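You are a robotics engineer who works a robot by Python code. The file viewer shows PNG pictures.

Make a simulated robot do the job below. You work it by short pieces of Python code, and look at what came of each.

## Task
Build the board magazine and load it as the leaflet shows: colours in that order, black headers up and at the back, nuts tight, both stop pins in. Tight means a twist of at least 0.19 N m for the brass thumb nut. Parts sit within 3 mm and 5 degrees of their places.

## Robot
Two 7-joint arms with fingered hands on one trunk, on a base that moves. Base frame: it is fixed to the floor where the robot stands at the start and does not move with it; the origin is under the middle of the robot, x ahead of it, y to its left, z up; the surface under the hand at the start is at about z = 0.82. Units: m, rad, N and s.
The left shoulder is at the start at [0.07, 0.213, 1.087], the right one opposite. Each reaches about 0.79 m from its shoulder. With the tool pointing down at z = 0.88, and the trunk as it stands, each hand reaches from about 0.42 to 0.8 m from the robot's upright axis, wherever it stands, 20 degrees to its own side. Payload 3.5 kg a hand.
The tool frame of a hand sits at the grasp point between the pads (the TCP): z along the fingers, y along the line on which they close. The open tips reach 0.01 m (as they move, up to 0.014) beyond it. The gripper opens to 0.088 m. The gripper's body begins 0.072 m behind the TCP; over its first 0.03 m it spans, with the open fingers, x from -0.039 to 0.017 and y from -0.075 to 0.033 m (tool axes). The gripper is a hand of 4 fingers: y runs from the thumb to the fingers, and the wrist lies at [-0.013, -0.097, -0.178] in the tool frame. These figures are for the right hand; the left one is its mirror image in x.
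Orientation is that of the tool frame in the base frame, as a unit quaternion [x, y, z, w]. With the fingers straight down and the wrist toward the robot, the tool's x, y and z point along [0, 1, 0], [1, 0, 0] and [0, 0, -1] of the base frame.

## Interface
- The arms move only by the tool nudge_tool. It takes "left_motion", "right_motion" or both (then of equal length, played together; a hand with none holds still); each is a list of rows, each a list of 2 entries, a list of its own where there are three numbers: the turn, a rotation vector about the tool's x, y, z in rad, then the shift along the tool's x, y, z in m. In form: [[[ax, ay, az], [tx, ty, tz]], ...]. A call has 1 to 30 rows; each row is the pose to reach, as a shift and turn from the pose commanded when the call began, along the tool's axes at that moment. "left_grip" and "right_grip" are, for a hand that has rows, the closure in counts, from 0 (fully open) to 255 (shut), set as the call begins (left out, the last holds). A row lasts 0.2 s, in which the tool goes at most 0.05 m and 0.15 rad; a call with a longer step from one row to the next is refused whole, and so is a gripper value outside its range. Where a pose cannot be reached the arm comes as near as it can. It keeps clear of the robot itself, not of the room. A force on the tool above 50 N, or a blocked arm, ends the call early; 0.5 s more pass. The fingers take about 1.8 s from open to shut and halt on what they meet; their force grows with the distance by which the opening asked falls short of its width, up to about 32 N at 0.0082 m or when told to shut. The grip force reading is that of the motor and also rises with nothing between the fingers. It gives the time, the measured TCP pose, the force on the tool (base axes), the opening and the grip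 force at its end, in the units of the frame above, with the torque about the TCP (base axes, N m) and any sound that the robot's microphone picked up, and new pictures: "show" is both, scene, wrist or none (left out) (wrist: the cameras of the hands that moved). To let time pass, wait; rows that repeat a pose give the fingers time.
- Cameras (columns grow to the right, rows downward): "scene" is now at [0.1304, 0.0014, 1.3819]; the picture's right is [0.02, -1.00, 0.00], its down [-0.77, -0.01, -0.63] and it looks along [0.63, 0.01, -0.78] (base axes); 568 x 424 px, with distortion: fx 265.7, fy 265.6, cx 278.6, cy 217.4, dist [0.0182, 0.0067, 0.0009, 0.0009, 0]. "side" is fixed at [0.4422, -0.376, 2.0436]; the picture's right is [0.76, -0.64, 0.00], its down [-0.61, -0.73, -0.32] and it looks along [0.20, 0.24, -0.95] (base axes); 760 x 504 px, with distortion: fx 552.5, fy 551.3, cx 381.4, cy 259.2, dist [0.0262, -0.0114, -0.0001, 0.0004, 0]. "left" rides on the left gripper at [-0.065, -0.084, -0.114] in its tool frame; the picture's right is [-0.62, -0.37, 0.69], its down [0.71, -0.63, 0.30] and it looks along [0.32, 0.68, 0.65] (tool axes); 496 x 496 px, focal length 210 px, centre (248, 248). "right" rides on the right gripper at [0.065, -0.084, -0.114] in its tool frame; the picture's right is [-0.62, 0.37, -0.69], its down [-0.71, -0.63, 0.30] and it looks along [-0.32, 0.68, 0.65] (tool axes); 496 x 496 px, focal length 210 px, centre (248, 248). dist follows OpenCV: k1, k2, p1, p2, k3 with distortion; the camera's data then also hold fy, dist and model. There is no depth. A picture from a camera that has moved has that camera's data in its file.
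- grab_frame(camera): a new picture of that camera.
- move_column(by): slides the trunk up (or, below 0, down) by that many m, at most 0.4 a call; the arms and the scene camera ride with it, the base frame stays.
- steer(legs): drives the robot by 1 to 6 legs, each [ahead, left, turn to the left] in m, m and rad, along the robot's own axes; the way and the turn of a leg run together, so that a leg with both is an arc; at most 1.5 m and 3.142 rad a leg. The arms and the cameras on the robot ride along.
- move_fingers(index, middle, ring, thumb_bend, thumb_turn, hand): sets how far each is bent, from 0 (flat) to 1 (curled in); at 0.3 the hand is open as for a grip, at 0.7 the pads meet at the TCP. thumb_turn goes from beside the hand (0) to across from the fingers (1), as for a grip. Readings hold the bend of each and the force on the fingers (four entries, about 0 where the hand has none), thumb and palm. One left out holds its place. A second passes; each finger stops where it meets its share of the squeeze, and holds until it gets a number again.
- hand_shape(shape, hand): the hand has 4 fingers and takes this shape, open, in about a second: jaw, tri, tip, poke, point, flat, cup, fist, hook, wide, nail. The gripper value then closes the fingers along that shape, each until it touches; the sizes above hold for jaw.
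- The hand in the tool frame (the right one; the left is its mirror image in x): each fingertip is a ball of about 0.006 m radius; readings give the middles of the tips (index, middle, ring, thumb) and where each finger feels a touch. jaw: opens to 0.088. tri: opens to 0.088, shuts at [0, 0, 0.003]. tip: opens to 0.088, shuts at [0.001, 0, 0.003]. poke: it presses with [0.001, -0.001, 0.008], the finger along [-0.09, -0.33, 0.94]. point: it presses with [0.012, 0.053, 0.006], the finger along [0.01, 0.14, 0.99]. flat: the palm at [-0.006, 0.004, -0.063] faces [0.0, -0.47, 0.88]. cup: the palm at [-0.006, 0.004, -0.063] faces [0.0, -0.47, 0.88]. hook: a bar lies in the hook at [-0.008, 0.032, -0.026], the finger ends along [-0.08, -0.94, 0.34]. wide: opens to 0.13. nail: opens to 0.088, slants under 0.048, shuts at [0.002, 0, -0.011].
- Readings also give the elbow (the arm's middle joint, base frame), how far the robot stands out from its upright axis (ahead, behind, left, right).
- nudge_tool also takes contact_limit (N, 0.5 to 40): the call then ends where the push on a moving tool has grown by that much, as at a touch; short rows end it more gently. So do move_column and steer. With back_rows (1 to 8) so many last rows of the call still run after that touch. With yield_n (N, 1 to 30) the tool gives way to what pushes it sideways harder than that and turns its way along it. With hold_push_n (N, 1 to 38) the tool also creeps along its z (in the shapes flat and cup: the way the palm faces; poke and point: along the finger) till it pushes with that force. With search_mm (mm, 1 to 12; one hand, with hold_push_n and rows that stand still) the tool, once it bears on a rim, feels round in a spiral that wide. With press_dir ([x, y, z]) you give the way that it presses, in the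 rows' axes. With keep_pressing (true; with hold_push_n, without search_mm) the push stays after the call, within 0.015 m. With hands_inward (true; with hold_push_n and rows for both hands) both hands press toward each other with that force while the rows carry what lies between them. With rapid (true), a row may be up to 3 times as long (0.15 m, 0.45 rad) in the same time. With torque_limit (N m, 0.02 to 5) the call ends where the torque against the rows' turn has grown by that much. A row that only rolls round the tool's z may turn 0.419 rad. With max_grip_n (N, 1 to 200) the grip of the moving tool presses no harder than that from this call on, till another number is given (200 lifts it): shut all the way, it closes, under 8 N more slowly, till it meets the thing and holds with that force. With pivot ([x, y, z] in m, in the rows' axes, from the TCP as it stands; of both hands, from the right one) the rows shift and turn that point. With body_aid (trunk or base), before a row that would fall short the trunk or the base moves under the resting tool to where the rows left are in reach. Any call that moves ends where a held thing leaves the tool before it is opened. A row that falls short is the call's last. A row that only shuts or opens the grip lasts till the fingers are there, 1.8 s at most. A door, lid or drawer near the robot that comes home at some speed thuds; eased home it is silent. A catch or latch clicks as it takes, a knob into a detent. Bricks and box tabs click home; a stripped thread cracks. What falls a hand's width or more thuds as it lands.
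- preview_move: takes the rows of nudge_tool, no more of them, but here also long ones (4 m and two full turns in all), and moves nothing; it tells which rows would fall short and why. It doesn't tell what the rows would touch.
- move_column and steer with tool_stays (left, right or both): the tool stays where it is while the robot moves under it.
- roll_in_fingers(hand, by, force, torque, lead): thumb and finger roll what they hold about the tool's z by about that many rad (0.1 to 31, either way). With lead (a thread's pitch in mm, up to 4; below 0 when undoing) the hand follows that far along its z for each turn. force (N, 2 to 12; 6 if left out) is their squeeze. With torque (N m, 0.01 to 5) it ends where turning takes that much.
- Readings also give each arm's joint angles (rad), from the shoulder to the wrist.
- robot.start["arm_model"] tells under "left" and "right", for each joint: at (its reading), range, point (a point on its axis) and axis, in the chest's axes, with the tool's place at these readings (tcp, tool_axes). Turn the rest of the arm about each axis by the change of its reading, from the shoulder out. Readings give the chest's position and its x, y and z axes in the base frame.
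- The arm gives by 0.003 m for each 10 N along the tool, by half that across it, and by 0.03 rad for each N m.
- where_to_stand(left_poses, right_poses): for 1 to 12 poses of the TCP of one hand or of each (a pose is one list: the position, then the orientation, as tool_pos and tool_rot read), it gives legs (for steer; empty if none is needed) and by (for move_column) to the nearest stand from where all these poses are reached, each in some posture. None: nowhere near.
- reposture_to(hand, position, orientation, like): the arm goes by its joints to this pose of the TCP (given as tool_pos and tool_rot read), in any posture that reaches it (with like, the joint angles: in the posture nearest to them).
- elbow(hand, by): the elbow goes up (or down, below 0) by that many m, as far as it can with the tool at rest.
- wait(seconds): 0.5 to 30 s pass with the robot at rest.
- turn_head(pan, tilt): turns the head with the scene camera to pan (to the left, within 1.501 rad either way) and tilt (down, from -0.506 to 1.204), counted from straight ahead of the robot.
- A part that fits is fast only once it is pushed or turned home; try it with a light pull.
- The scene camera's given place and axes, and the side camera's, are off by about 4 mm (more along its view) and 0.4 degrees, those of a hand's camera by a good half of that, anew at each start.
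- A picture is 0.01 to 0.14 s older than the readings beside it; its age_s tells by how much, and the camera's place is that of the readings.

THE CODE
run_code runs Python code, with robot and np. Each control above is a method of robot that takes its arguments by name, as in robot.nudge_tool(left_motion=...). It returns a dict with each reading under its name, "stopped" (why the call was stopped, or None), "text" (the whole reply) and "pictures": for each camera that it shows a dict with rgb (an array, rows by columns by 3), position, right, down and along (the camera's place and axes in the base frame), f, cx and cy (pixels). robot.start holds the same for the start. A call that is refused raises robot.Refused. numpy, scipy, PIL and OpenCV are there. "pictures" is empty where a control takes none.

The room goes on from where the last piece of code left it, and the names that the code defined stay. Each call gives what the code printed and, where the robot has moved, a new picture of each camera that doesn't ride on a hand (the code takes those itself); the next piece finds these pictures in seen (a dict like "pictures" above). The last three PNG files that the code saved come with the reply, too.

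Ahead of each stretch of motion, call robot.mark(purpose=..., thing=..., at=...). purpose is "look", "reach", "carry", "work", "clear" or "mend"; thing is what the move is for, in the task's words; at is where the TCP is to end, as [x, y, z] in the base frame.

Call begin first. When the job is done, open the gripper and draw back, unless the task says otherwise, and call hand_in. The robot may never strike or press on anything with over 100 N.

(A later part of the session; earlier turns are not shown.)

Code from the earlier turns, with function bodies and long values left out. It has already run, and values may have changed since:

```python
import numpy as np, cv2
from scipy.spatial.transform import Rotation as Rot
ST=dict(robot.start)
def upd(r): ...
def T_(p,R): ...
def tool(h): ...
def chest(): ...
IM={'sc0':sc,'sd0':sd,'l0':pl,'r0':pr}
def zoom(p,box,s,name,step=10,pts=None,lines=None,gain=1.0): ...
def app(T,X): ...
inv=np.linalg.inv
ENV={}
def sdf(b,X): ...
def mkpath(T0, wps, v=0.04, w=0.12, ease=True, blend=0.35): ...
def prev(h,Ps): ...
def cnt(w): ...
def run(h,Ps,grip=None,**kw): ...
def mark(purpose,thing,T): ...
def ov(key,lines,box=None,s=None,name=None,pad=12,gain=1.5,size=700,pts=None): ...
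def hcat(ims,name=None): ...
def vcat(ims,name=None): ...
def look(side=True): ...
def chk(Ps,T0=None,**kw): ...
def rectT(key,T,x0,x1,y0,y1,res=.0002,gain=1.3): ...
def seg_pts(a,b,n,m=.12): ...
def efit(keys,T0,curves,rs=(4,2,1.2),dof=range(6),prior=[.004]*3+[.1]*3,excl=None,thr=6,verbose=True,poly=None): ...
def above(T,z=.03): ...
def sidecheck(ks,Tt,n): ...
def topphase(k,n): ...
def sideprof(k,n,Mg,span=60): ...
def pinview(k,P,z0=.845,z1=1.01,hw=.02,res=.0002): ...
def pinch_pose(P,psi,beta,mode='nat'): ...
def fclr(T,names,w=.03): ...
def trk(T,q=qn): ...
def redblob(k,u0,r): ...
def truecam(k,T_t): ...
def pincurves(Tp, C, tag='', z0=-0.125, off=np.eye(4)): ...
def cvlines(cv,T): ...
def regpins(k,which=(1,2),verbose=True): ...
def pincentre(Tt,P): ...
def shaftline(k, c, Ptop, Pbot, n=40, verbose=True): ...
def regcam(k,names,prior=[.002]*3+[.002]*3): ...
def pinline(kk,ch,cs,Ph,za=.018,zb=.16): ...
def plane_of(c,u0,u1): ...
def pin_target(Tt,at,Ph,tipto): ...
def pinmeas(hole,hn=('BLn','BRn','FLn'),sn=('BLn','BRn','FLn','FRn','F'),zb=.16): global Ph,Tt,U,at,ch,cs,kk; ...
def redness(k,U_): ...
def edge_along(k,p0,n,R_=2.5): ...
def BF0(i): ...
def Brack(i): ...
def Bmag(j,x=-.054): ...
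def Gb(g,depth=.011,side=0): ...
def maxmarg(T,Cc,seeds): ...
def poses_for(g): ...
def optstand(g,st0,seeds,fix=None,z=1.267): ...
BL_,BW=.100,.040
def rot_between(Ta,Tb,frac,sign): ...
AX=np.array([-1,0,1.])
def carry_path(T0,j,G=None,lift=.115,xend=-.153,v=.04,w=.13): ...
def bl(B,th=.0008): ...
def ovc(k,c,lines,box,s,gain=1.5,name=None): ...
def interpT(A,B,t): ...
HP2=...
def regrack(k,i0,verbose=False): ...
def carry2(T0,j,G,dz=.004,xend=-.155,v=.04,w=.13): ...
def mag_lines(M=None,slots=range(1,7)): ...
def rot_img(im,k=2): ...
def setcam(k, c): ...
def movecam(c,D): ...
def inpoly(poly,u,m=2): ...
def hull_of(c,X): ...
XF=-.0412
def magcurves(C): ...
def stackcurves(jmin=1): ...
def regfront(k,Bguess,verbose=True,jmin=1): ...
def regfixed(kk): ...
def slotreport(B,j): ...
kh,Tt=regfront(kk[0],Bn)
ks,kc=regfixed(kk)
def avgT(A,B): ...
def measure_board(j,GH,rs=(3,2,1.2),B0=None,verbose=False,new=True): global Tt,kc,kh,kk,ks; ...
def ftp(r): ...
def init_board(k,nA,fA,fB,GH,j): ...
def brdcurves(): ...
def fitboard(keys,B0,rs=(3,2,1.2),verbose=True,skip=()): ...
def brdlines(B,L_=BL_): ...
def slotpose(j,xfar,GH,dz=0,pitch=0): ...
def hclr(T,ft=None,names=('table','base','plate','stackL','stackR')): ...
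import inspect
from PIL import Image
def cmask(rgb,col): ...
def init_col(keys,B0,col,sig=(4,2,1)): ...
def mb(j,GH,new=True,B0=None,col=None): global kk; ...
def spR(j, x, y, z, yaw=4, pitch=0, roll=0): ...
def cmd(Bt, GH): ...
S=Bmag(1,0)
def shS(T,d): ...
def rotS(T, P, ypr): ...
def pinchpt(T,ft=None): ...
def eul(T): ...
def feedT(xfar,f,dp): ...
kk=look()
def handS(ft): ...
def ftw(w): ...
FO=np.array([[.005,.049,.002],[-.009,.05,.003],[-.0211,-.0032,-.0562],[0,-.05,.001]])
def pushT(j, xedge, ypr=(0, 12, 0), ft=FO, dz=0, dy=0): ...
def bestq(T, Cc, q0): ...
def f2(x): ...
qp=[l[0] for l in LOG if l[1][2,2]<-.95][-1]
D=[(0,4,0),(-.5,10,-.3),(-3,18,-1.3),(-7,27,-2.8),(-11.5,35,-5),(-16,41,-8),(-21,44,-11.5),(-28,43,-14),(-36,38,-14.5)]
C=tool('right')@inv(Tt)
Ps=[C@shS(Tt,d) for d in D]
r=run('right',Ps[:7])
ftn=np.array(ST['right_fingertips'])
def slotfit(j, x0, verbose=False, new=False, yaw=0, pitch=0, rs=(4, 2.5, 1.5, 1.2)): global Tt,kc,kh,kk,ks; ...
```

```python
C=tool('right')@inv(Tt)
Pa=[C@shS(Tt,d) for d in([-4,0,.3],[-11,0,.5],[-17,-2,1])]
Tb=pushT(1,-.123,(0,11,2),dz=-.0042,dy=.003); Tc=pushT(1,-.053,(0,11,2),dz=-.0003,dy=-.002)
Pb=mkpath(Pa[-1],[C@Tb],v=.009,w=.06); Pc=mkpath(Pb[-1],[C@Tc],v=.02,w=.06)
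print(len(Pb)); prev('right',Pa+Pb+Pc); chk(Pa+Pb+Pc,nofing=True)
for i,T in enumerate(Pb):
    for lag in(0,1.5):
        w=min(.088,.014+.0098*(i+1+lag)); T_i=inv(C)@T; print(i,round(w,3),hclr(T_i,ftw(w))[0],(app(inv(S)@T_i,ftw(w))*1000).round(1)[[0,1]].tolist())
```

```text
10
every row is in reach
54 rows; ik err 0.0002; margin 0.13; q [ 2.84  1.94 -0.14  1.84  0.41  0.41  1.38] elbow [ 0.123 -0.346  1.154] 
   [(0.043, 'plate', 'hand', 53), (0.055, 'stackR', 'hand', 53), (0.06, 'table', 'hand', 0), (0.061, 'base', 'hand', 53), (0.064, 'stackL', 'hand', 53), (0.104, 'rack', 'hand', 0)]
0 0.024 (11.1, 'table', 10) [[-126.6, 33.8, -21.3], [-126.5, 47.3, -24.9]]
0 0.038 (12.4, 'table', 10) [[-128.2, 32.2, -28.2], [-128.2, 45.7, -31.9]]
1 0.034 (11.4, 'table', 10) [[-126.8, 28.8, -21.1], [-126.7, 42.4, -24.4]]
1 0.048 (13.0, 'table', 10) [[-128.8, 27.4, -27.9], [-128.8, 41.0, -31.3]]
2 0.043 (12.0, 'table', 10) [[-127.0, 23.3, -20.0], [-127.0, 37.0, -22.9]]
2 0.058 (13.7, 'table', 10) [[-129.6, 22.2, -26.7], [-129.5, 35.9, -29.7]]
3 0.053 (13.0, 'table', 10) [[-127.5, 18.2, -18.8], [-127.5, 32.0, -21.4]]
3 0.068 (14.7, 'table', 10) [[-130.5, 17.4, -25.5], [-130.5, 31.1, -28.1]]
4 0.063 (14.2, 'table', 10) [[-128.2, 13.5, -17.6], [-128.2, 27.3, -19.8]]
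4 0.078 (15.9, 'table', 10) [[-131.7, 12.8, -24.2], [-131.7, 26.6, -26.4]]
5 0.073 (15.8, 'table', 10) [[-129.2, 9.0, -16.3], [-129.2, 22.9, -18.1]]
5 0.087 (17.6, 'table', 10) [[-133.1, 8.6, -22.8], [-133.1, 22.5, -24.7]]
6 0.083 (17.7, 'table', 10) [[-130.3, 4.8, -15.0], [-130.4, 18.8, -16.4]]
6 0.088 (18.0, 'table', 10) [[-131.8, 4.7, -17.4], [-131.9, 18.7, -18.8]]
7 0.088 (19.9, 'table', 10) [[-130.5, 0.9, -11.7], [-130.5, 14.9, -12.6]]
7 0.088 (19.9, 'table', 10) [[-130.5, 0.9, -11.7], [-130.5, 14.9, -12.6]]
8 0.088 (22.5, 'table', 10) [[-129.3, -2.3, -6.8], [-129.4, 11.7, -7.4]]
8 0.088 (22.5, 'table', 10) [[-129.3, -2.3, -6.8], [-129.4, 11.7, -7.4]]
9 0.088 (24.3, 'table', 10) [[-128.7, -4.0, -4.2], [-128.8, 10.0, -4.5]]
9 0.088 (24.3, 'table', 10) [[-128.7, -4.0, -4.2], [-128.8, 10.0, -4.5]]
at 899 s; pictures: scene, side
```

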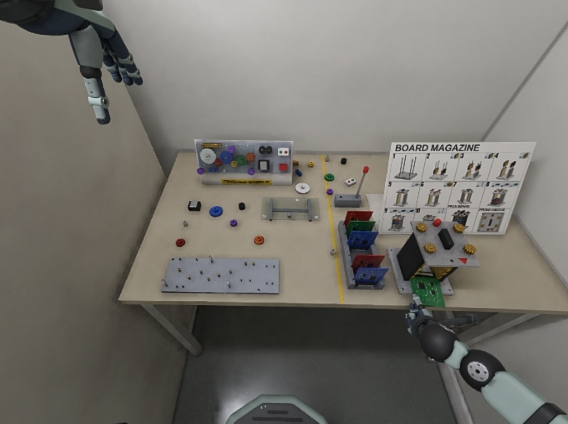

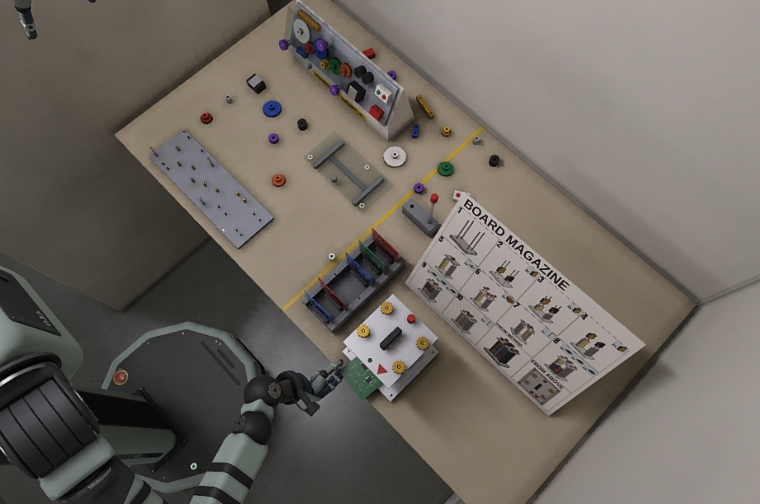

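```python
mark('reach','green board',Pb[-1])
r=run('right',Pa); 
D_=tool('right')@inv(Pa[-1])
r=run('right',[D_@T for T in Pb],grip=0); ftp(r)
B=slotfit(1,-.116,new=True,yaw=-5,pitch=-2.5); ftn=np.array(ST['right_fingertips']); print((app(inv(S)@Tt,ftn)*1000).round(1),hclr(Tt),eul(Tt)); print((app(inv(B)@Tt,ftn)*1000).round(1))
Image.fromarray(IM[kk[0]]['rgb']).resize((992,992),Image.LANCZOS).save('b.png')
```

```text
t 899.5 stopped: None | pos [0.4462, -0.2091, 0.8427] F [0.1, 0.3, 1.2] M [-0.03, 0.01, 0.03] w 0.028 ff 0.0
  q [2.73, 2.124, -0.304, 2.032, 0.105, 0.922, 0.963] elbow [0.0871, -0.3214, 1.1077] chest [0.0258, 0.135, 1.2678] fingers [0.0, 0.0, 0.0, 0.0, 0.1, 0.0]
  extra {"right joints allow a turn about the tool's z of": [2.618, -0.175]}
  err mm [-2.1062  0.9162  0.0139] deg [0.1305 0.0159 0.0938]
t 901.8 stopped: None | pos [0.4578, -0.2547, 0.895] F [-0.4, 0.3, 0.2] M [-0.02, -0.01, 0.05] w 0.0872 ff 0.1
  q [2.238, 1.885, 0.199, 2.03, 0.154, 0.412, 1.342] elbow [0.0808, -0.3561, 1.1921] chest [0.0259, 0.1346, 1.2678] fingers [0.1, 0.1, 0.0, 0.1, 0.0, 0.0]
  extra {"right joints allow a turn about the tool's z of": [2.443, -4.363]}
  err mm [ 3.276  -0.0574  0.3891] deg [-0.2598  0.0026  0.149 ]
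t 901.8 bend [0.31, 0.3, 0.95, 0.3, 0.97] tips [[0.0071, 0.0467, 0.0034], [-0.0066, 0.0485, 0.0031], [-0.0002, -0.0496, 0.0004]] ff [0.1, 0.1, 0.0] w 0.0872 0.1 F [-0.4, 0.3, 0.2]
far L [-14.3  39.3   0.7] far R [-21.1 -40.4  -0. ] near L [-113.9   47.8   -3.7] near R [-120.7  -31.9   -4.5] roll,pitch,yaw deg [ 0.42 -2.57 -4.88]
r216c box (144, 211, 283, 319) s 4
sc216c box (399, 261, 453, 315) s 6
sd216c box (331, 334, 403, 406) s 4
[[-127.8   -5.4   -0.2]
 [-128.4    8.3   -1.5]
 [-167.6   20.2   61.9]
 [-112.7   -1.5   95.1]] [(26.5, 'table', 10), (43.9, 'base', 0)] [ 0.2 10.8  2. ]
[[ -9.2 -14.2   4.4]
 [-11.   -0.5   3.2]
 [-48.2   8.5  68.2]
 [  9.8  -8.1  99. ]]
at 902 s; pictures: scene, side, a.png, b.png
```

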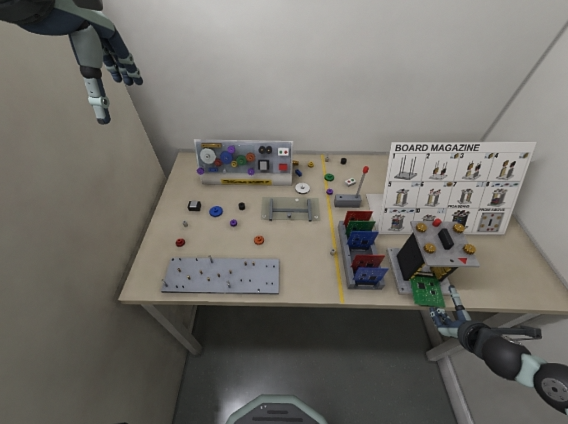

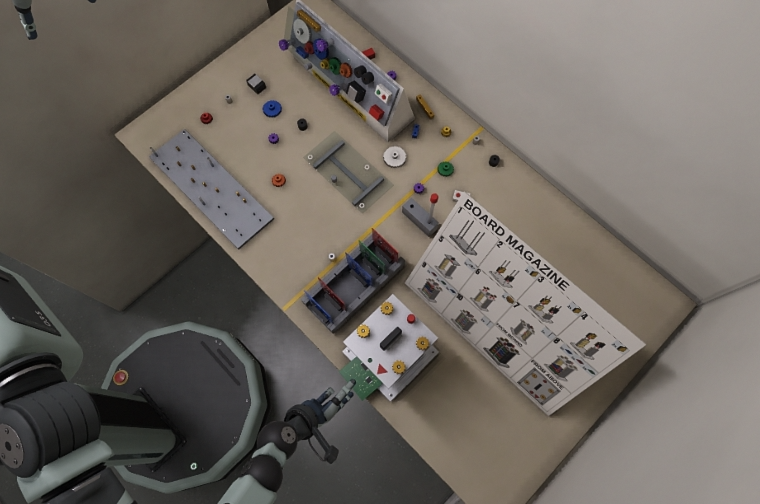

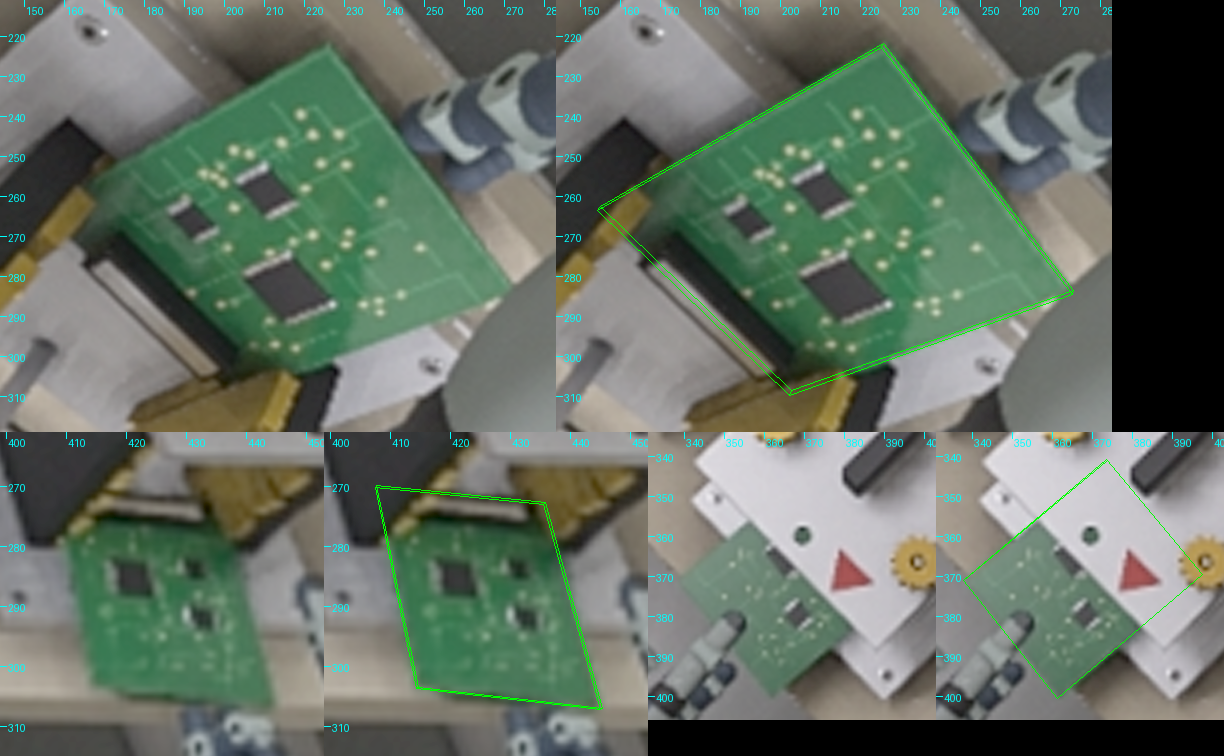

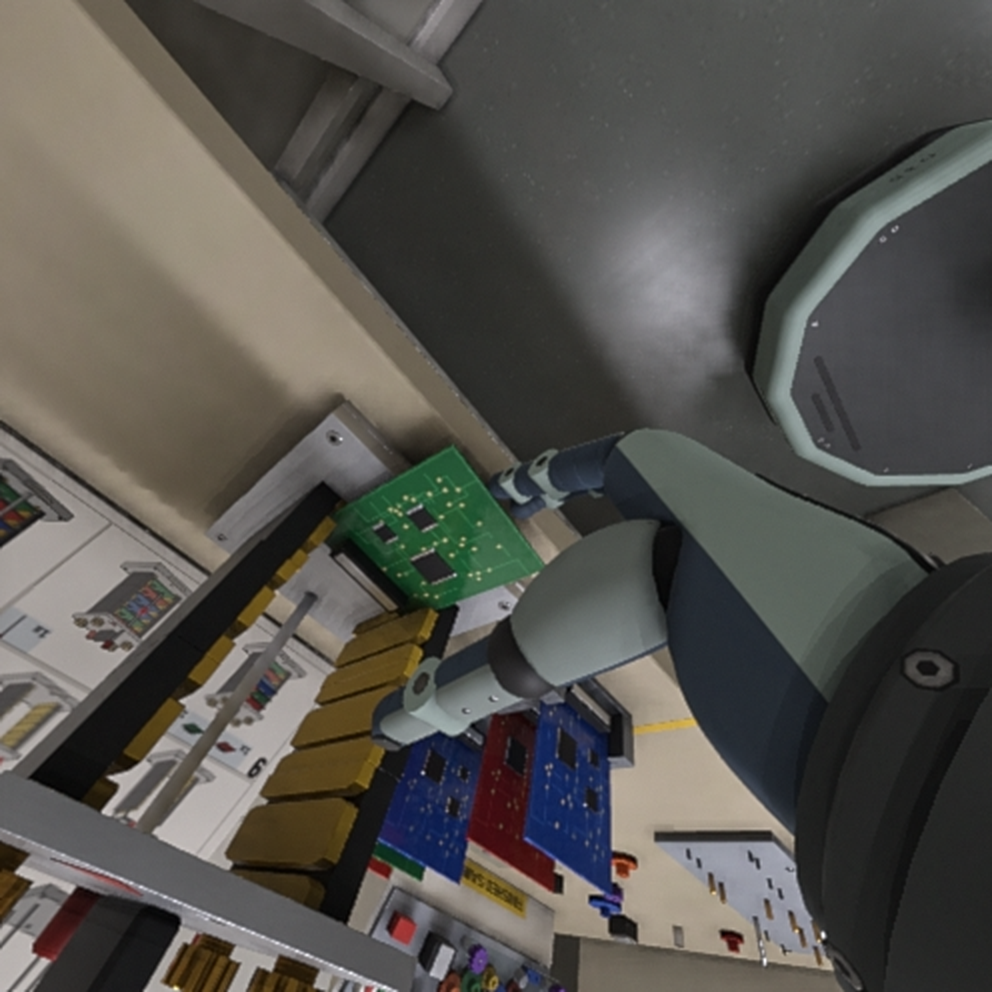

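```python
FO=(FO+np.array(ST['right_fingertips']))/2
C=tool('right')@inv(Tt)
W=[(-.1205,-4.2,1.5),(-.117,-4.2,1),(-.113,-3.8,0),(-.108,-3.2,-1.5),(-.103,-2.6,-2.5),(-.098,-2.2,-3),(-.093,-1.8,-3),(-.088,-1.4,-3),(-.083,-1.0,-3),(-.078,-.8,-3),(-.073,-.6,-3),(-.068,-.5,-3),(-.063,-.4,-3),(-.059,-.3,-3),(-.056,-.3,-3),(-.0535,-.3,-3),(-.0515,-.3,-3),(-.0495,-.3,-3)]
Ts=[pushT(1,x,(0,11+3*min(1,(x+.1205)/.04),3),ft=FO,dz=z/1000,dy=y/1000) for x,z,y in W]; print(min(hclr(T,FO)[0] for T in Ts))
Ps=[C@T for T in Ts]; prev('right',Ps)
mark('work','green board',Ps[-3])
r=run('right',Ps,contact_limit=3); ftp(r); print(r.get('right_touch'))
B=slotfit(1,-.054,new=True); ftn=np.array(ST['right_fingertips']); print((app(inv(S)@Tt,ftn)*1000).round(1),hclr(Tt),eul(Tt))
```

```text
(4.8, 'base', 10)
every row is in reach
t 906.0 stopped: None | pos [0.5319, -0.2567, 0.8935] F [-1.4, 0.0, -0.4] M [-0.03, 0.12, 0.02] w 0.0868 ff 0.0
  q [2.93, 1.963, -0.148, 1.806, 0.546, 0.419, 1.426] elbow [0.1326, -0.3423, 1.1475] chest [0.0258, 0.1347, 1.2679] fingers [0.3, 1.3, 0.1, 0.0, 0.1, 0.0]
  extra {'right_touch': [[0.007, 0.047, 0.0068], [-0.0074, 0.0483, 0.0073], None, None], "right joints allow a turn about the tool's z of": [1.396, -0.698]}
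  err mm [-1.7833 -1.5205 -2.199 ] deg [ 0.2637  0.2335 -0.2046]
t 906.0 bend [0.3, 0.3, 0.95, 0.3, 0.97] tips [[0.0067, 0.0499, 0.0022], [-0.0058, 0.0519, 0.0024], [-0.0002, -0.0496, 0.0004]] ff [0.3, 1.3, 0.1] w 0.0868 0.0 F [-1.4, 0.0, -0.4]
[[0.007, 0.047, 0.0068], [-0.0074, 0.0483, 0.0073], None, None]
far L [44.8 48.4  2.5] far R [ 50.1 -31.   -5.7] near L [-54.9  41.9   2.3] near R [-49.7 -37.5  -5.9] roll,pitch,yaw deg [5.84 0.08 3.77]
r217c box (156, 212, 295, 330) s 4
sc217c box (391, 244, 445, 290) s 6
sd217c box (353, 313, 423, 384) s 4
[[-56.7 -11.9  -4. ]
 [-56.9   0.7  -5.3]
 [-90.3  12.3  63.8]
 [-33.6 -10.3  93. ]] [(0.3, 'base', 13), (15.4, 'stackR', 21)] [ 0.  14.4  3. ]
at 906 s; pictures: scene, side, a.png
```

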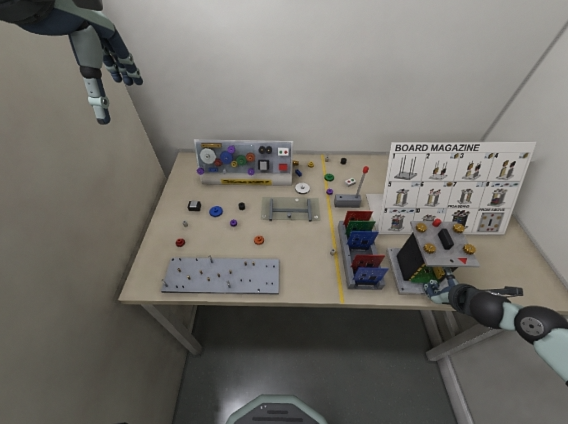

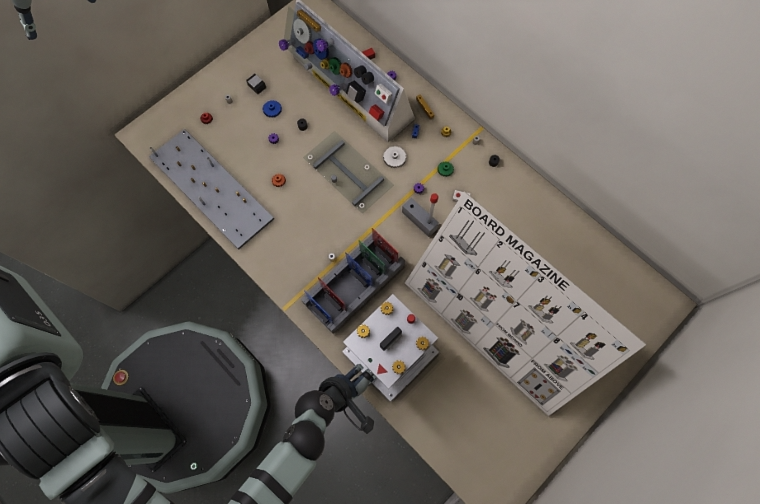

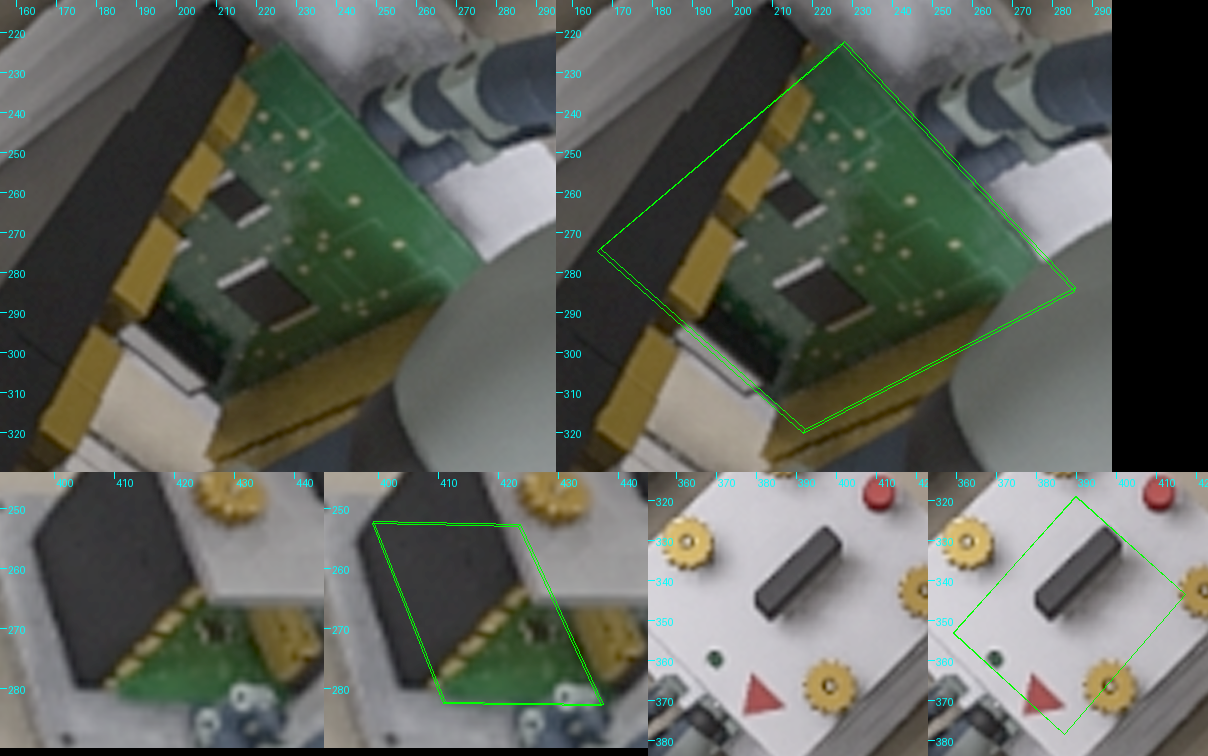

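```python
def topview(j,keys,name='a.png',x0=-.09,x1=-.02):
    Tp=Bmag(j,0)@T_([0,0,.0008],np.array([[0,1,0],[-1,0,0],[0,0,1]]))
    return hcat([rectT(k,Tp,-.06,.06,x0,x1,res=.00016,gain=1.5) for k in keys],name)
topview(1,[kh,kc])
kh_,Tt_=regfront(kk[0],Bmag(1,-.054),True,jmin=1)
```

```text
r217 {'ps+1': (11, -0.05, 0.43), 'ps-1': (1, 0.07, 0.07), 'outL': (8, 0.17, 0.61), 'midL': (7, 0.02, 0.75), 'loL': (2, 0.54, 0.54), 'hiL': (9, -0.08, 0.13), 'outR': (7, -0.96, 0.96), 'midR': (8, 0.22, 0.22), 'inR': (8, -0.0, 0.18), 'loR': (1, 0.25, 0.25), 'hiR': (6, -0.0, 0.05)}
sd [0.21 0.14 0.11 1.29 2.8  1.46]
pos mm [-1.94 -2.09  0.72] rot deg [-0.21  0.01 -0.1 ]
at 906 s; pictures: a.png
```

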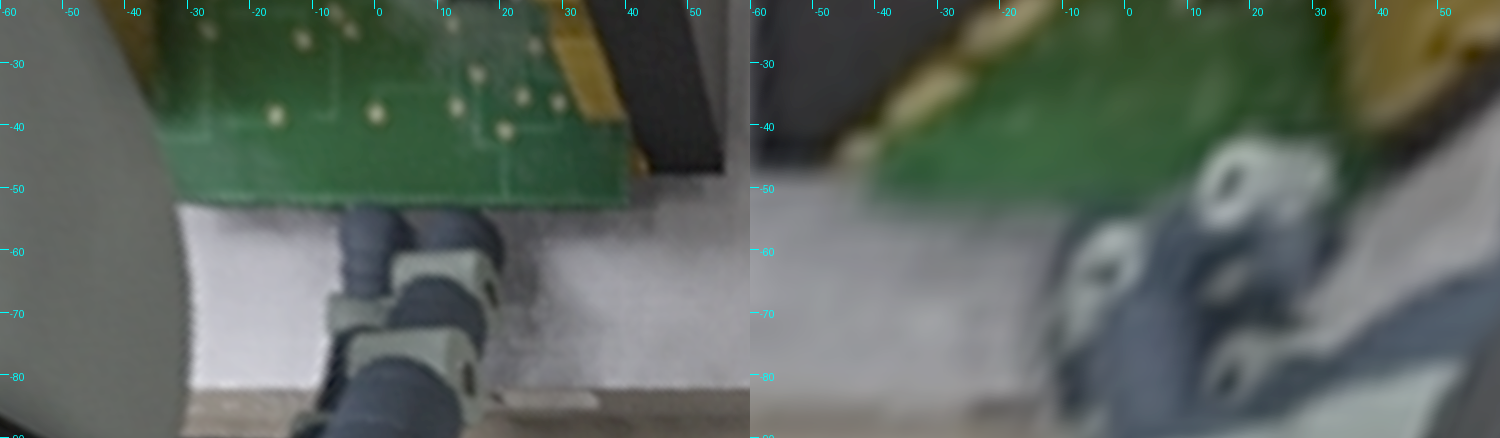

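```python
ENV['slot1']=(inv(Bmag(1,-.053)@T_([.05,0,0],np.eye(3))),np.array([.05,.04,.0008]))
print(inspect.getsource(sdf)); print(ENV['rack'][1], inv(ENV['rack'][0])[:3,3], ENV['brd1'][1], inv(ENV['brd1'][0])[:3,3])
FF=np.array([[.0035,.0136,.0043],[-.0072,.0109,.0034],[-.0211,-.0032,-.0562],[.003,.0045,-.002]])
FP=np.array([[.0035,.018,.005],[-.0072,.016,.0045],[-.0211,-.0032,-.0562],[0,-.008,.002]])
RG=Gb(0,.012,0)[:3,:3]
def Gf(pitch=18.7,depth=.026,yaw=0,roll=-15,dz=0):
    R=Rot.from_euler('ZYX',[yaw,pitch,roll],degrees=True).as_matrix()@RG
    return T_(np.array([depth,.0027,-.0063+dz])-R@((FF[0]+FF[1])/2),R)
GF=Gf(); print((app(GF,FF)*1000).round(1)); print((app(Gf(-2),FP)*1000).round(1))
NM=('rack','brd1','brd4','plate','stackL','nutFL','nutBL')
for p in(-4,-2,0,4): print(p,hclr(Brack(2)@Gf(p),FP,NM),hclr(Brack(2)@Gf(p),FF,NM))
for l,p in((4,3),(8,7),(12,11),(16,15),(20,18.7)): print(l,p,hclr(above(Brack(2)@Gf(p),l/1000),FF,NM))
Cc=chest(); q0=np.array(ST['right_joint angles'])
for j in range(2,7):
    print(j,[f2(bestq(Bmag(j,x)@GF,Cc,q0)[0]) for x in(-.192,-.15,-.11,-.09)],hclr(Bmag(j,-.09)@GF,FF,('table','base','plate','stackL','stackR','slot1')),[f2(bestq(pushT(j,-.052,(0,p,3)),Cc,q0)[0]) for p in(0,5,10,15)])
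for i in(1,2,4,5,6): print(i,[f2(bestq(Brack(i)@Gf(p),Cc,qp)[0]) for p in(-2,18.7)],f2(bestq(above(Brack(i)@GF,.11),Cc,qp)[0]))
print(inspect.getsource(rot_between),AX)
```

```text
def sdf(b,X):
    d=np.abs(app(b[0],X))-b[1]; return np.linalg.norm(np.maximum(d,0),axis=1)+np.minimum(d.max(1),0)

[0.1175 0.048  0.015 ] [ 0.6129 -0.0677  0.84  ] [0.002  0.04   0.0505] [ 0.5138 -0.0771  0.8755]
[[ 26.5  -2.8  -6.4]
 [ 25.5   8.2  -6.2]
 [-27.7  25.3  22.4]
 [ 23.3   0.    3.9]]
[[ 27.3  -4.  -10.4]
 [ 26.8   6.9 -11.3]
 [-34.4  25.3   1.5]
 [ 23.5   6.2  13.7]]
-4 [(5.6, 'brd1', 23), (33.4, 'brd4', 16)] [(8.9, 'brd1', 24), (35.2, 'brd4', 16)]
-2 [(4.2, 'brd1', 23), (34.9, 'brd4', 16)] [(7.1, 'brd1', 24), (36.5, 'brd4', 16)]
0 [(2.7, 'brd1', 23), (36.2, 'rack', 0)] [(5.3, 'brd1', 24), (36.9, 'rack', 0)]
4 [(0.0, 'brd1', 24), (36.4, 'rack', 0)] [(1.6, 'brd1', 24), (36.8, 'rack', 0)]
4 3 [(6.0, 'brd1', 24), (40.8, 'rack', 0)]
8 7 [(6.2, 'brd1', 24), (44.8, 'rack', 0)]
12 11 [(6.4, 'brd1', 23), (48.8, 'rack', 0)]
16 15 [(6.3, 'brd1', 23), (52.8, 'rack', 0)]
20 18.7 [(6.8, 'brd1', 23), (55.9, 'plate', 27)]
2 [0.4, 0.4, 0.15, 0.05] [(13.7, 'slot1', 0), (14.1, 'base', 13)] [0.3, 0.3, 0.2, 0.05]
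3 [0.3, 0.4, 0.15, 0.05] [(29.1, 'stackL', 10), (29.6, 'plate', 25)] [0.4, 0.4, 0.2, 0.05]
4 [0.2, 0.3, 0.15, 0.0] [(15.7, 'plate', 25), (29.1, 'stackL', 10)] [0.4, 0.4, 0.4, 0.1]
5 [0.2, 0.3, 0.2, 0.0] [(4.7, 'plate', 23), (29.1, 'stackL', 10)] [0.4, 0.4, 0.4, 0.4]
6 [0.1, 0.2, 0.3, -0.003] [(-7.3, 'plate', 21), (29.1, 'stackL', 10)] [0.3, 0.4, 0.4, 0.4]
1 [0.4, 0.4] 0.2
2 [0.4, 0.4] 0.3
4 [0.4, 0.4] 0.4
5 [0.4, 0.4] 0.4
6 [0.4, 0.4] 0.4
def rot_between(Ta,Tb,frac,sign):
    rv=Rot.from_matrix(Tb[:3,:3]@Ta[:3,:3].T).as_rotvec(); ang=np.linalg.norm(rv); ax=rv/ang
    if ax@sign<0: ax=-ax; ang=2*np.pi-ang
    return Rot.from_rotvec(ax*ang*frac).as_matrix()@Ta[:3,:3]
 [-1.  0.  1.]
at 906 s; pictures: none, as the robot has not moved
```

```python
def to_rack(T0,Th,back=.07,v=.04,w=.135,p2=(.41,-.19),p1=None):
    # from a push pose out of the magazine, over to the hover pose Th above the rack
    A=shS(T0,[-back*1000,0,4]); U_=above(Th,.03)
    for sgn in(AX,-AX):
        Rm=rot_between(U_,A,.5,sgn)
        if (-Rm[:,1])[1]>0: break
    R_=lambda f:rot_between(U_,A,f,sgn)
    q2=np.array([p2[0]+.02,p2[1],max(.97,A[2,3]+.01)]); q1=np.array([min(Th[0,3]-.05,.50),-.105,max(1.0,A[2,3])])
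    return mkpath(T0,[A,T_(q2,R_(.68)),T_(q1,R_(.27)),U_,Th],v=v,w=w)
Th=above(Brack(2)@Gf(-4,.025,dz=-.0025),.038)
Ps=to_rack(tool('right'),Th); print(len(Ps)); chk(Ps,w=.05); prev('right',Ps)
NA=[n for n in ENV if n not in('wallB','wallR','wallL')]
for i,T in enumerate(Ps):
    if i%3==0 or i<6: print(i,T[:3,3].round(3),hclr(T,ftw(max(.015,.088-.0098*max(0,i-4))),NA))
```

```text
28
84 rows; ik err 0.0001; margin 0.06; q [ 1.86  0.93  0.81  1.85  0.52  0.27 -1.03] elbow [ 0.315 -0.282  1.304] 
   [(0.003, 'plate', 'finger', 52), (0.008, 'slot1', 'finger', 0), (0.01, 'brd1', 'finger', 83), (0.015, 'nutFL', 'finger', 57), (0.018, 'stackR', 'finger', 0), (0.019, 'brd2', 'finger', 83)]
every row is in reach
0 [ 0.514 -0.258  0.895] [(3.4, 'base', 10), (15.0, 'slot1', 0)]
1 [ 0.48  -0.259  0.898] [(22.7, 'table', 10), (25.2, 'base', 0)]
2 [ 0.459 -0.252  0.907] [(33.7, 'plate', 20), (36.2, 'table', 10)]
3 [ 0.454 -0.243  0.916] [(33.8, 'plate', 20), (45.6, 'table', 10)]
4 [ 0.45  -0.234  0.925] [(36.3, 'plate', 20), (54.8, 'table', 10)]
5 [ 0.446 -0.225  0.934] [(40.7, 'plate', 20), (67.3, 'table', 10)]
6 [ 0.442 -0.217  0.943] [(45.7, 'plate', 20), (74.6, 'nutFL', 20)]
9 [ 0.433 -0.19   0.969] [(57.7, 'plate', 0), (80.5, 'stackL', 0)]
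12 [ 0.451 -0.165  0.979] [(33.2, 'plate', 2), (62.5, 'nutFL', 2)]
15 [ 0.471 -0.14   0.988] [(4.1, 'plate', 6), (28.7, 'nutFL', 6)]
18 [ 0.492 -0.115  0.996] [(16.4, 'plate', 31), (21.5, 'nutFL', 17)]
21 [ 0.513 -0.099  0.993] [(34.2, 'nutFL', 31), (39.5, 'plate', 31)]
24 [ 0.536 -0.088  0.98 ] [(40.7, 'brd2', 10), (43.3, 'brd1', 20)]
27 [ 0.551 -0.08   0.942] [(5.5, 'brd2', 0), (16.8, 'brd1', 20)]
at 906 s; pictures: scene, side
```

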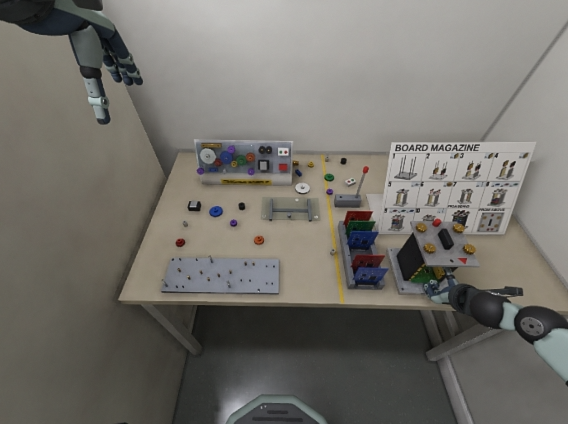

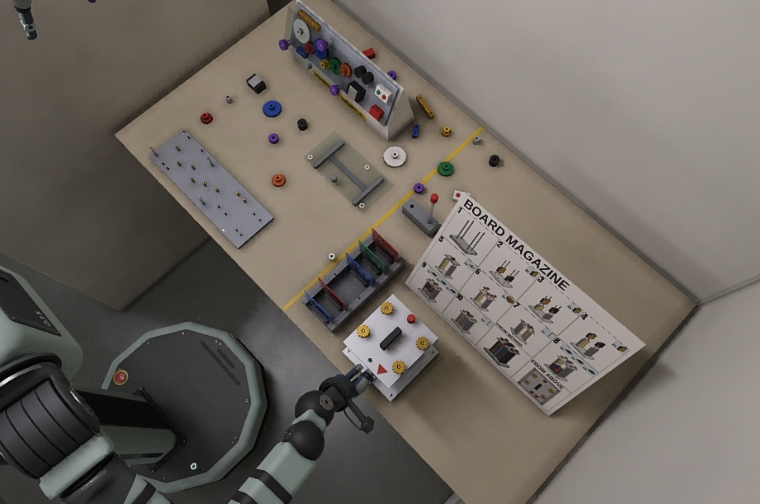

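```python
def to_rack(T0,Th,back=.07,v=.04,w=.135,p2=(.42,-.18),p1=(.47,-.08),up=.03):
    A=shS(T0,[-back*1000,0,4]); U_=above(Th,up)
    for sgn in(AX,-AX):
        Rm=rot_between(U_,A,.5,sgn)
        if (-Rm[:,1])[1]>0: break
    R_=lambda f:rot_between(U_,A,f,sgn)
    q2=np.array([p2[0],p2[1],max(.97,A[2,3]+.005)]); q1=np.array([p1[0],p1[1],max(1.0,A[2,3])])
    return mkpath(T0,[A,T_(q2,R_(.68)),T_(q1,R_(.27)),U_,Th],v=v,w=w)
def pathclr(Ps,wf,names=None):
    names=[n for n in ENV if n not in('wallB','wallR','wallL')] if names is None else names; o={}
    for i,T in enumerate(Ps):
        ft=wf(i)
        for d,n,s in hclr(T,ft,names):
            if d<o.get(n,(1e9,))[0]: o[n]=(d,i,s)
    print(sorted([(v[0],n,v[1],v[2]) for n,v in o.items()])[:6])
Ps=to_rack(tool('right'),Th); print(len(Ps)); chk(Ps,w=.03); prev('right',Ps); pathclr(Ps,lambda i:ftw(max(.015,.088-.0098*i)))
```

```text
28
84 rows; ik err 0.0001; margin 0.06; q [ 1.85  0.93  0.83  1.85  0.53  0.27 -1.04] elbow [ 0.315 -0.283  1.302] 
   [(0.012, 'brd2', 'finger', 83), (0.014, 'brd1', 'finger', 83), (0.017, 'slot1', 'finger', 0), (0.018, 'stackL', 'finger', 0), (0.019, 'stackR', 'finger', 0), (0.029, 'rodFL', 'finger', 0)]
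every row is in reach
[(3.4, 'base', 0, 10), (5.5, 'brd2', 27, 0), (15.0, 'slot1', 0, 0), (16.8, 'brd1', 27, 20), (26.8, 'table', 1, 11), (30.1, 'plate', 15, 6)]
at 906 s; pictures: scene, side
```

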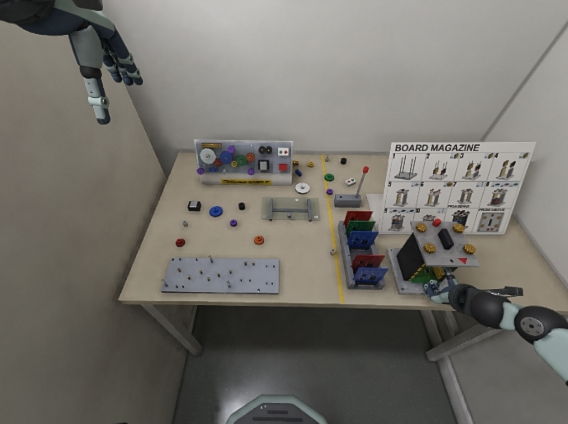

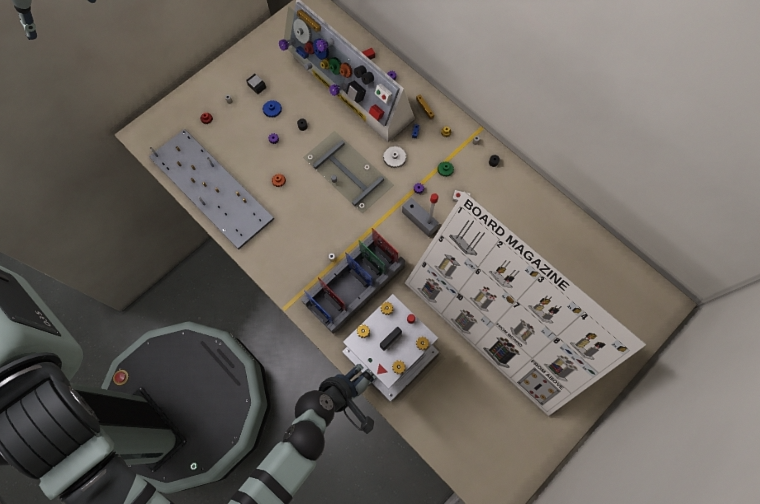

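```python
Th=above(Brack(2)@Gf(-4,.025,dz=-.0025),.043); Ps=to_rack(tool('right'),Th,up=.025)
mark('reach','red board',Ps[-1])
r=run('right',Ps,grip=cnt(.015)); ftp(r)
kk=look(); Tt,L=regrack(kk[0],2,True); ftn=np.array(r['right_fingertips'])
print((app(inv(Brack(2))@Tt,ftn)*1000).round(1),(Tt[:3,3]-tool('right')[:3,3])*1000)
ov(kk[0],L,name='a.png',size=800)
```

```text
t 912.1 stopped: None | pos [0.5505, -0.0786, 0.9484] F [0.4, 0.0, 0.1] M [0.0, -0.01, -0.03] w 0.0134 ff 0.1
  q [1.904, 0.929, 0.78, 1.881, 0.525, 0.288, -1.011] elbow [0.3145, -0.2827, 1.3124] chest [0.0277, 0.1349, 1.267] fingers [0.0, 0.0, 0.1, 0.0, 0.0, 0.0]
  extra {"right joints allow a turn about the tool's z of": [2.443, -3.84]}
  err mm [-0.2886  1.7461  1.2006] deg [-0.3276 -0.3145 -0.02  ]
t 912.1 bend [0.63, 0.63, 0.95, 0.64, 1.0] tips [[0.0075, 0.0134, 0.004], [-0.0083, 0.0136, 0.0042], [0.0001, -0.0139, 0.0029]] ff [0.0, 0.0, 0.0] w 0.0134 0.1 F [0.4, 0.0, 0.1]
r218 {'t1': (12, -0.09, 0.09), 'l1': (8, -0.03, 0.09), 'r1': (6, -0.05, 0.07), 't2': (6, 0.2, 0.2), 'l2': (8, 0.09, 0.13), 'r2': (2, -0.14, 0.14), 't4': (3, 0.59, 0.59), 'l4': (8, -0.0, 0.09), 't5': (4, 0.09, 0.87), 'l5': (8, 0.0, 0.11), 't6': (5, -0.22, 0.22), 'l6': (8, 0.0, 0.08)}
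sd [0.28 0.11 0.11 0.85 1.93 2.97]
[[-16.7  -8.2  -7.9]
 [-16.3   7.  -12.1]
 [-68.   24.1   0.7]
 [-19.3   5.9  16.5]] [ 0.4789 -0.0756 -2.5052]
r218 box (113, 181, 321, 380) s 3
at 912 s; pictures: scene, side, a.png
```

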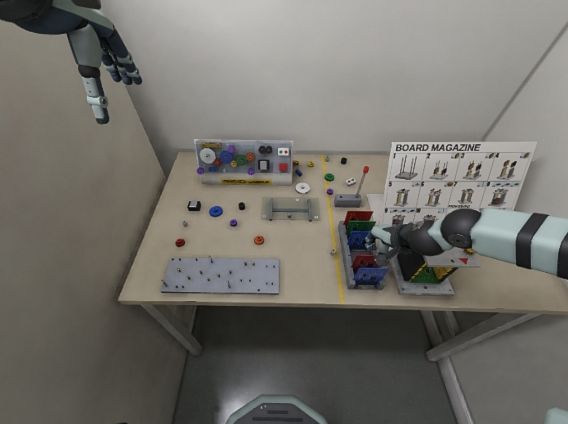

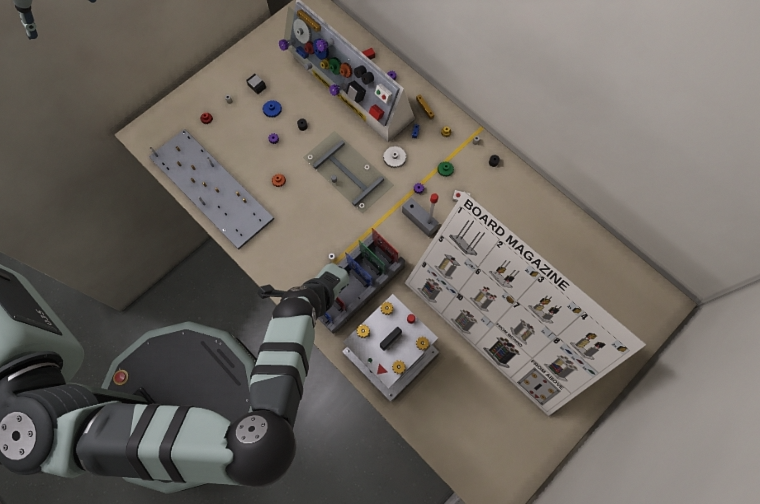

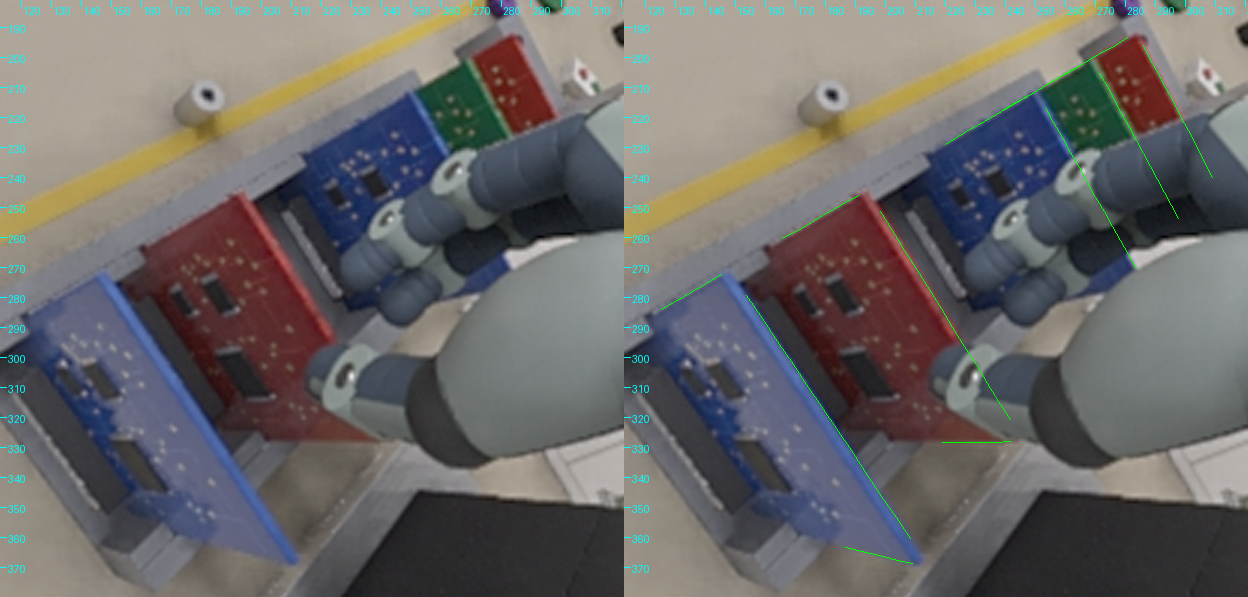

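```python
C=tool('right')@inv(Tt)
Ps=mkpath(tool('right'),[C@Brack(2)@Gf(-4,.017,dz=-.0028),C@Brack(2)@Gf(-4,.0255,dz=-.001)],v=.011,w=.05); print(len(Ps)); pathclr([inv(C)@T for T in Ps],lambda i:ftn)
mark('reach','red board',Ps[-1])
r=run('right',Ps); ftp(r); print(r.get('right_touch'))
kk=look(); Tt,L=regrack(kk[0],2); print((app(inv(Brack(2))@Tt,ftn)*1000).round(1))
ov(kk[0],L,name='a.png',size=800)
```

```text
6
[(-2.3, 'brd2', 5, 0), (4.3, 'brd1', 5, 23)]
t 913.6 stopped: None | pos [0.5495, -0.081, 0.9063] F [0.5, 0.0, -0.3] M [-0.01, 0.02, 0.0] w 0.0133 ff 0.1
  q [1.791, 0.897, 0.75, 1.806, 0.403, 0.3, -1.054] elbow [0.3204, -0.275, 1.2904] chest [0.0275, 0.135, 1.267] fingers [0.4, 0.1, 0.1, 0.0, 0.1, 0.1]
  extra {'right_touch': [[0.0086, 0.0076, 0.0042], None, None, None], "right joints allow a turn about the tool's z of": [2.269, -3.84]}
  err mm [ 0.8502 -0.6293  0.0889] deg [ 0.3048 -0.0193 -0.12  ]
t 913.6 bend [0.63, 0.63, 0.95, 0.64, 1.0] tips [[0.0075, 0.0134, 0.004], [-0.0083, 0.0136, 0.0042], [0.0001, -0.0139, 0.0029]] ff [0.4, 0.1, 0.1] w 0.0133 0.1 F [0.5, 0.0, -0.3]
[[0.0086, 0.0076, 0.0042], None, None, None]
[[ 25.3  -6.3  -6.7]
 [ 25.8   9.  -10.9]
 [-25.8  26.5   1.6]
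 [ 22.5   7.8  17.7]]
r219 box (129, 163, 351, 386) s 3
at 914 s; pictures: scene, side, a.png
```

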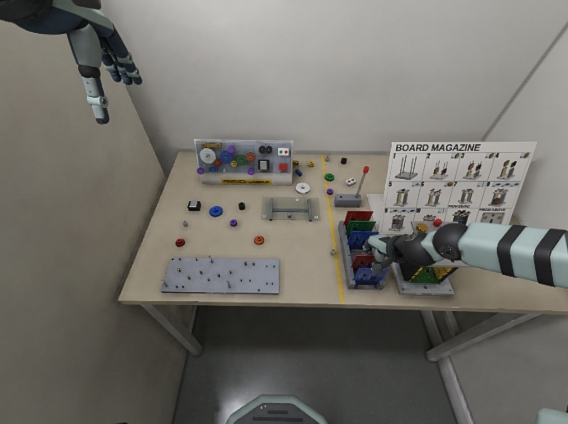

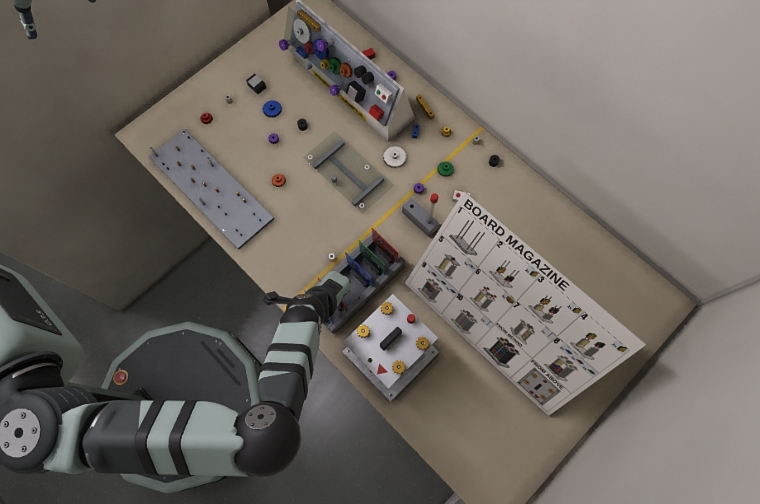

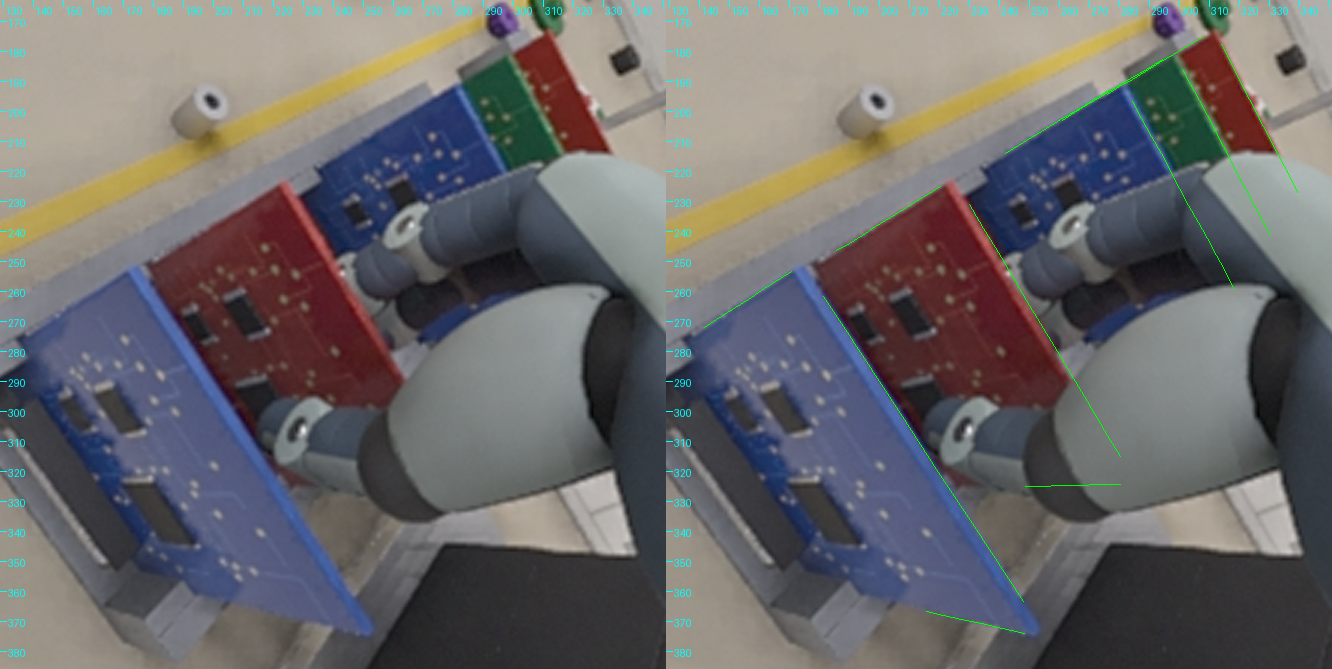

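```python
r=upd(robot.move_fingers(index=.65,middle=.69,thumb_bend=.78,hand='right')); ftp(r); print(r.get('right_touch'))
ftn=np.array(r['right_fingertips']); print((app(inv(Brack(2))@Tt,ftn)*1000).round(1))
kk=look(); ov(kk[0],L,name='a.png',size=800)
```

```text
t 914.9 bend [0.63, 0.66, 0.95, 0.74, 1.0] tips [[0.0048, 0.0126, 0.0046], [-0.0096, 0.0082, 0.0041], [0.0026, 0.0013, -0.0013]] ff [4.7, 4.4, 8.7] w 0.0 9.1 F [1.2, -1.0, 0.3]
[[0.006, 0.009, 0.0038], [-0.0075, 0.0063, 0.0036], None, [0.0012, 0.0067, -0.0009]]
[[ 25.9  -3.5  -6.6]
 [ 25.4  11.6  -6. ]
 [-25.8  26.5   1.6]
 [ 19.3   1.5   3.3]]
r220 box (129, 162, 351, 385) s 3
at 915 s; pictures: scene, side, a.png
```

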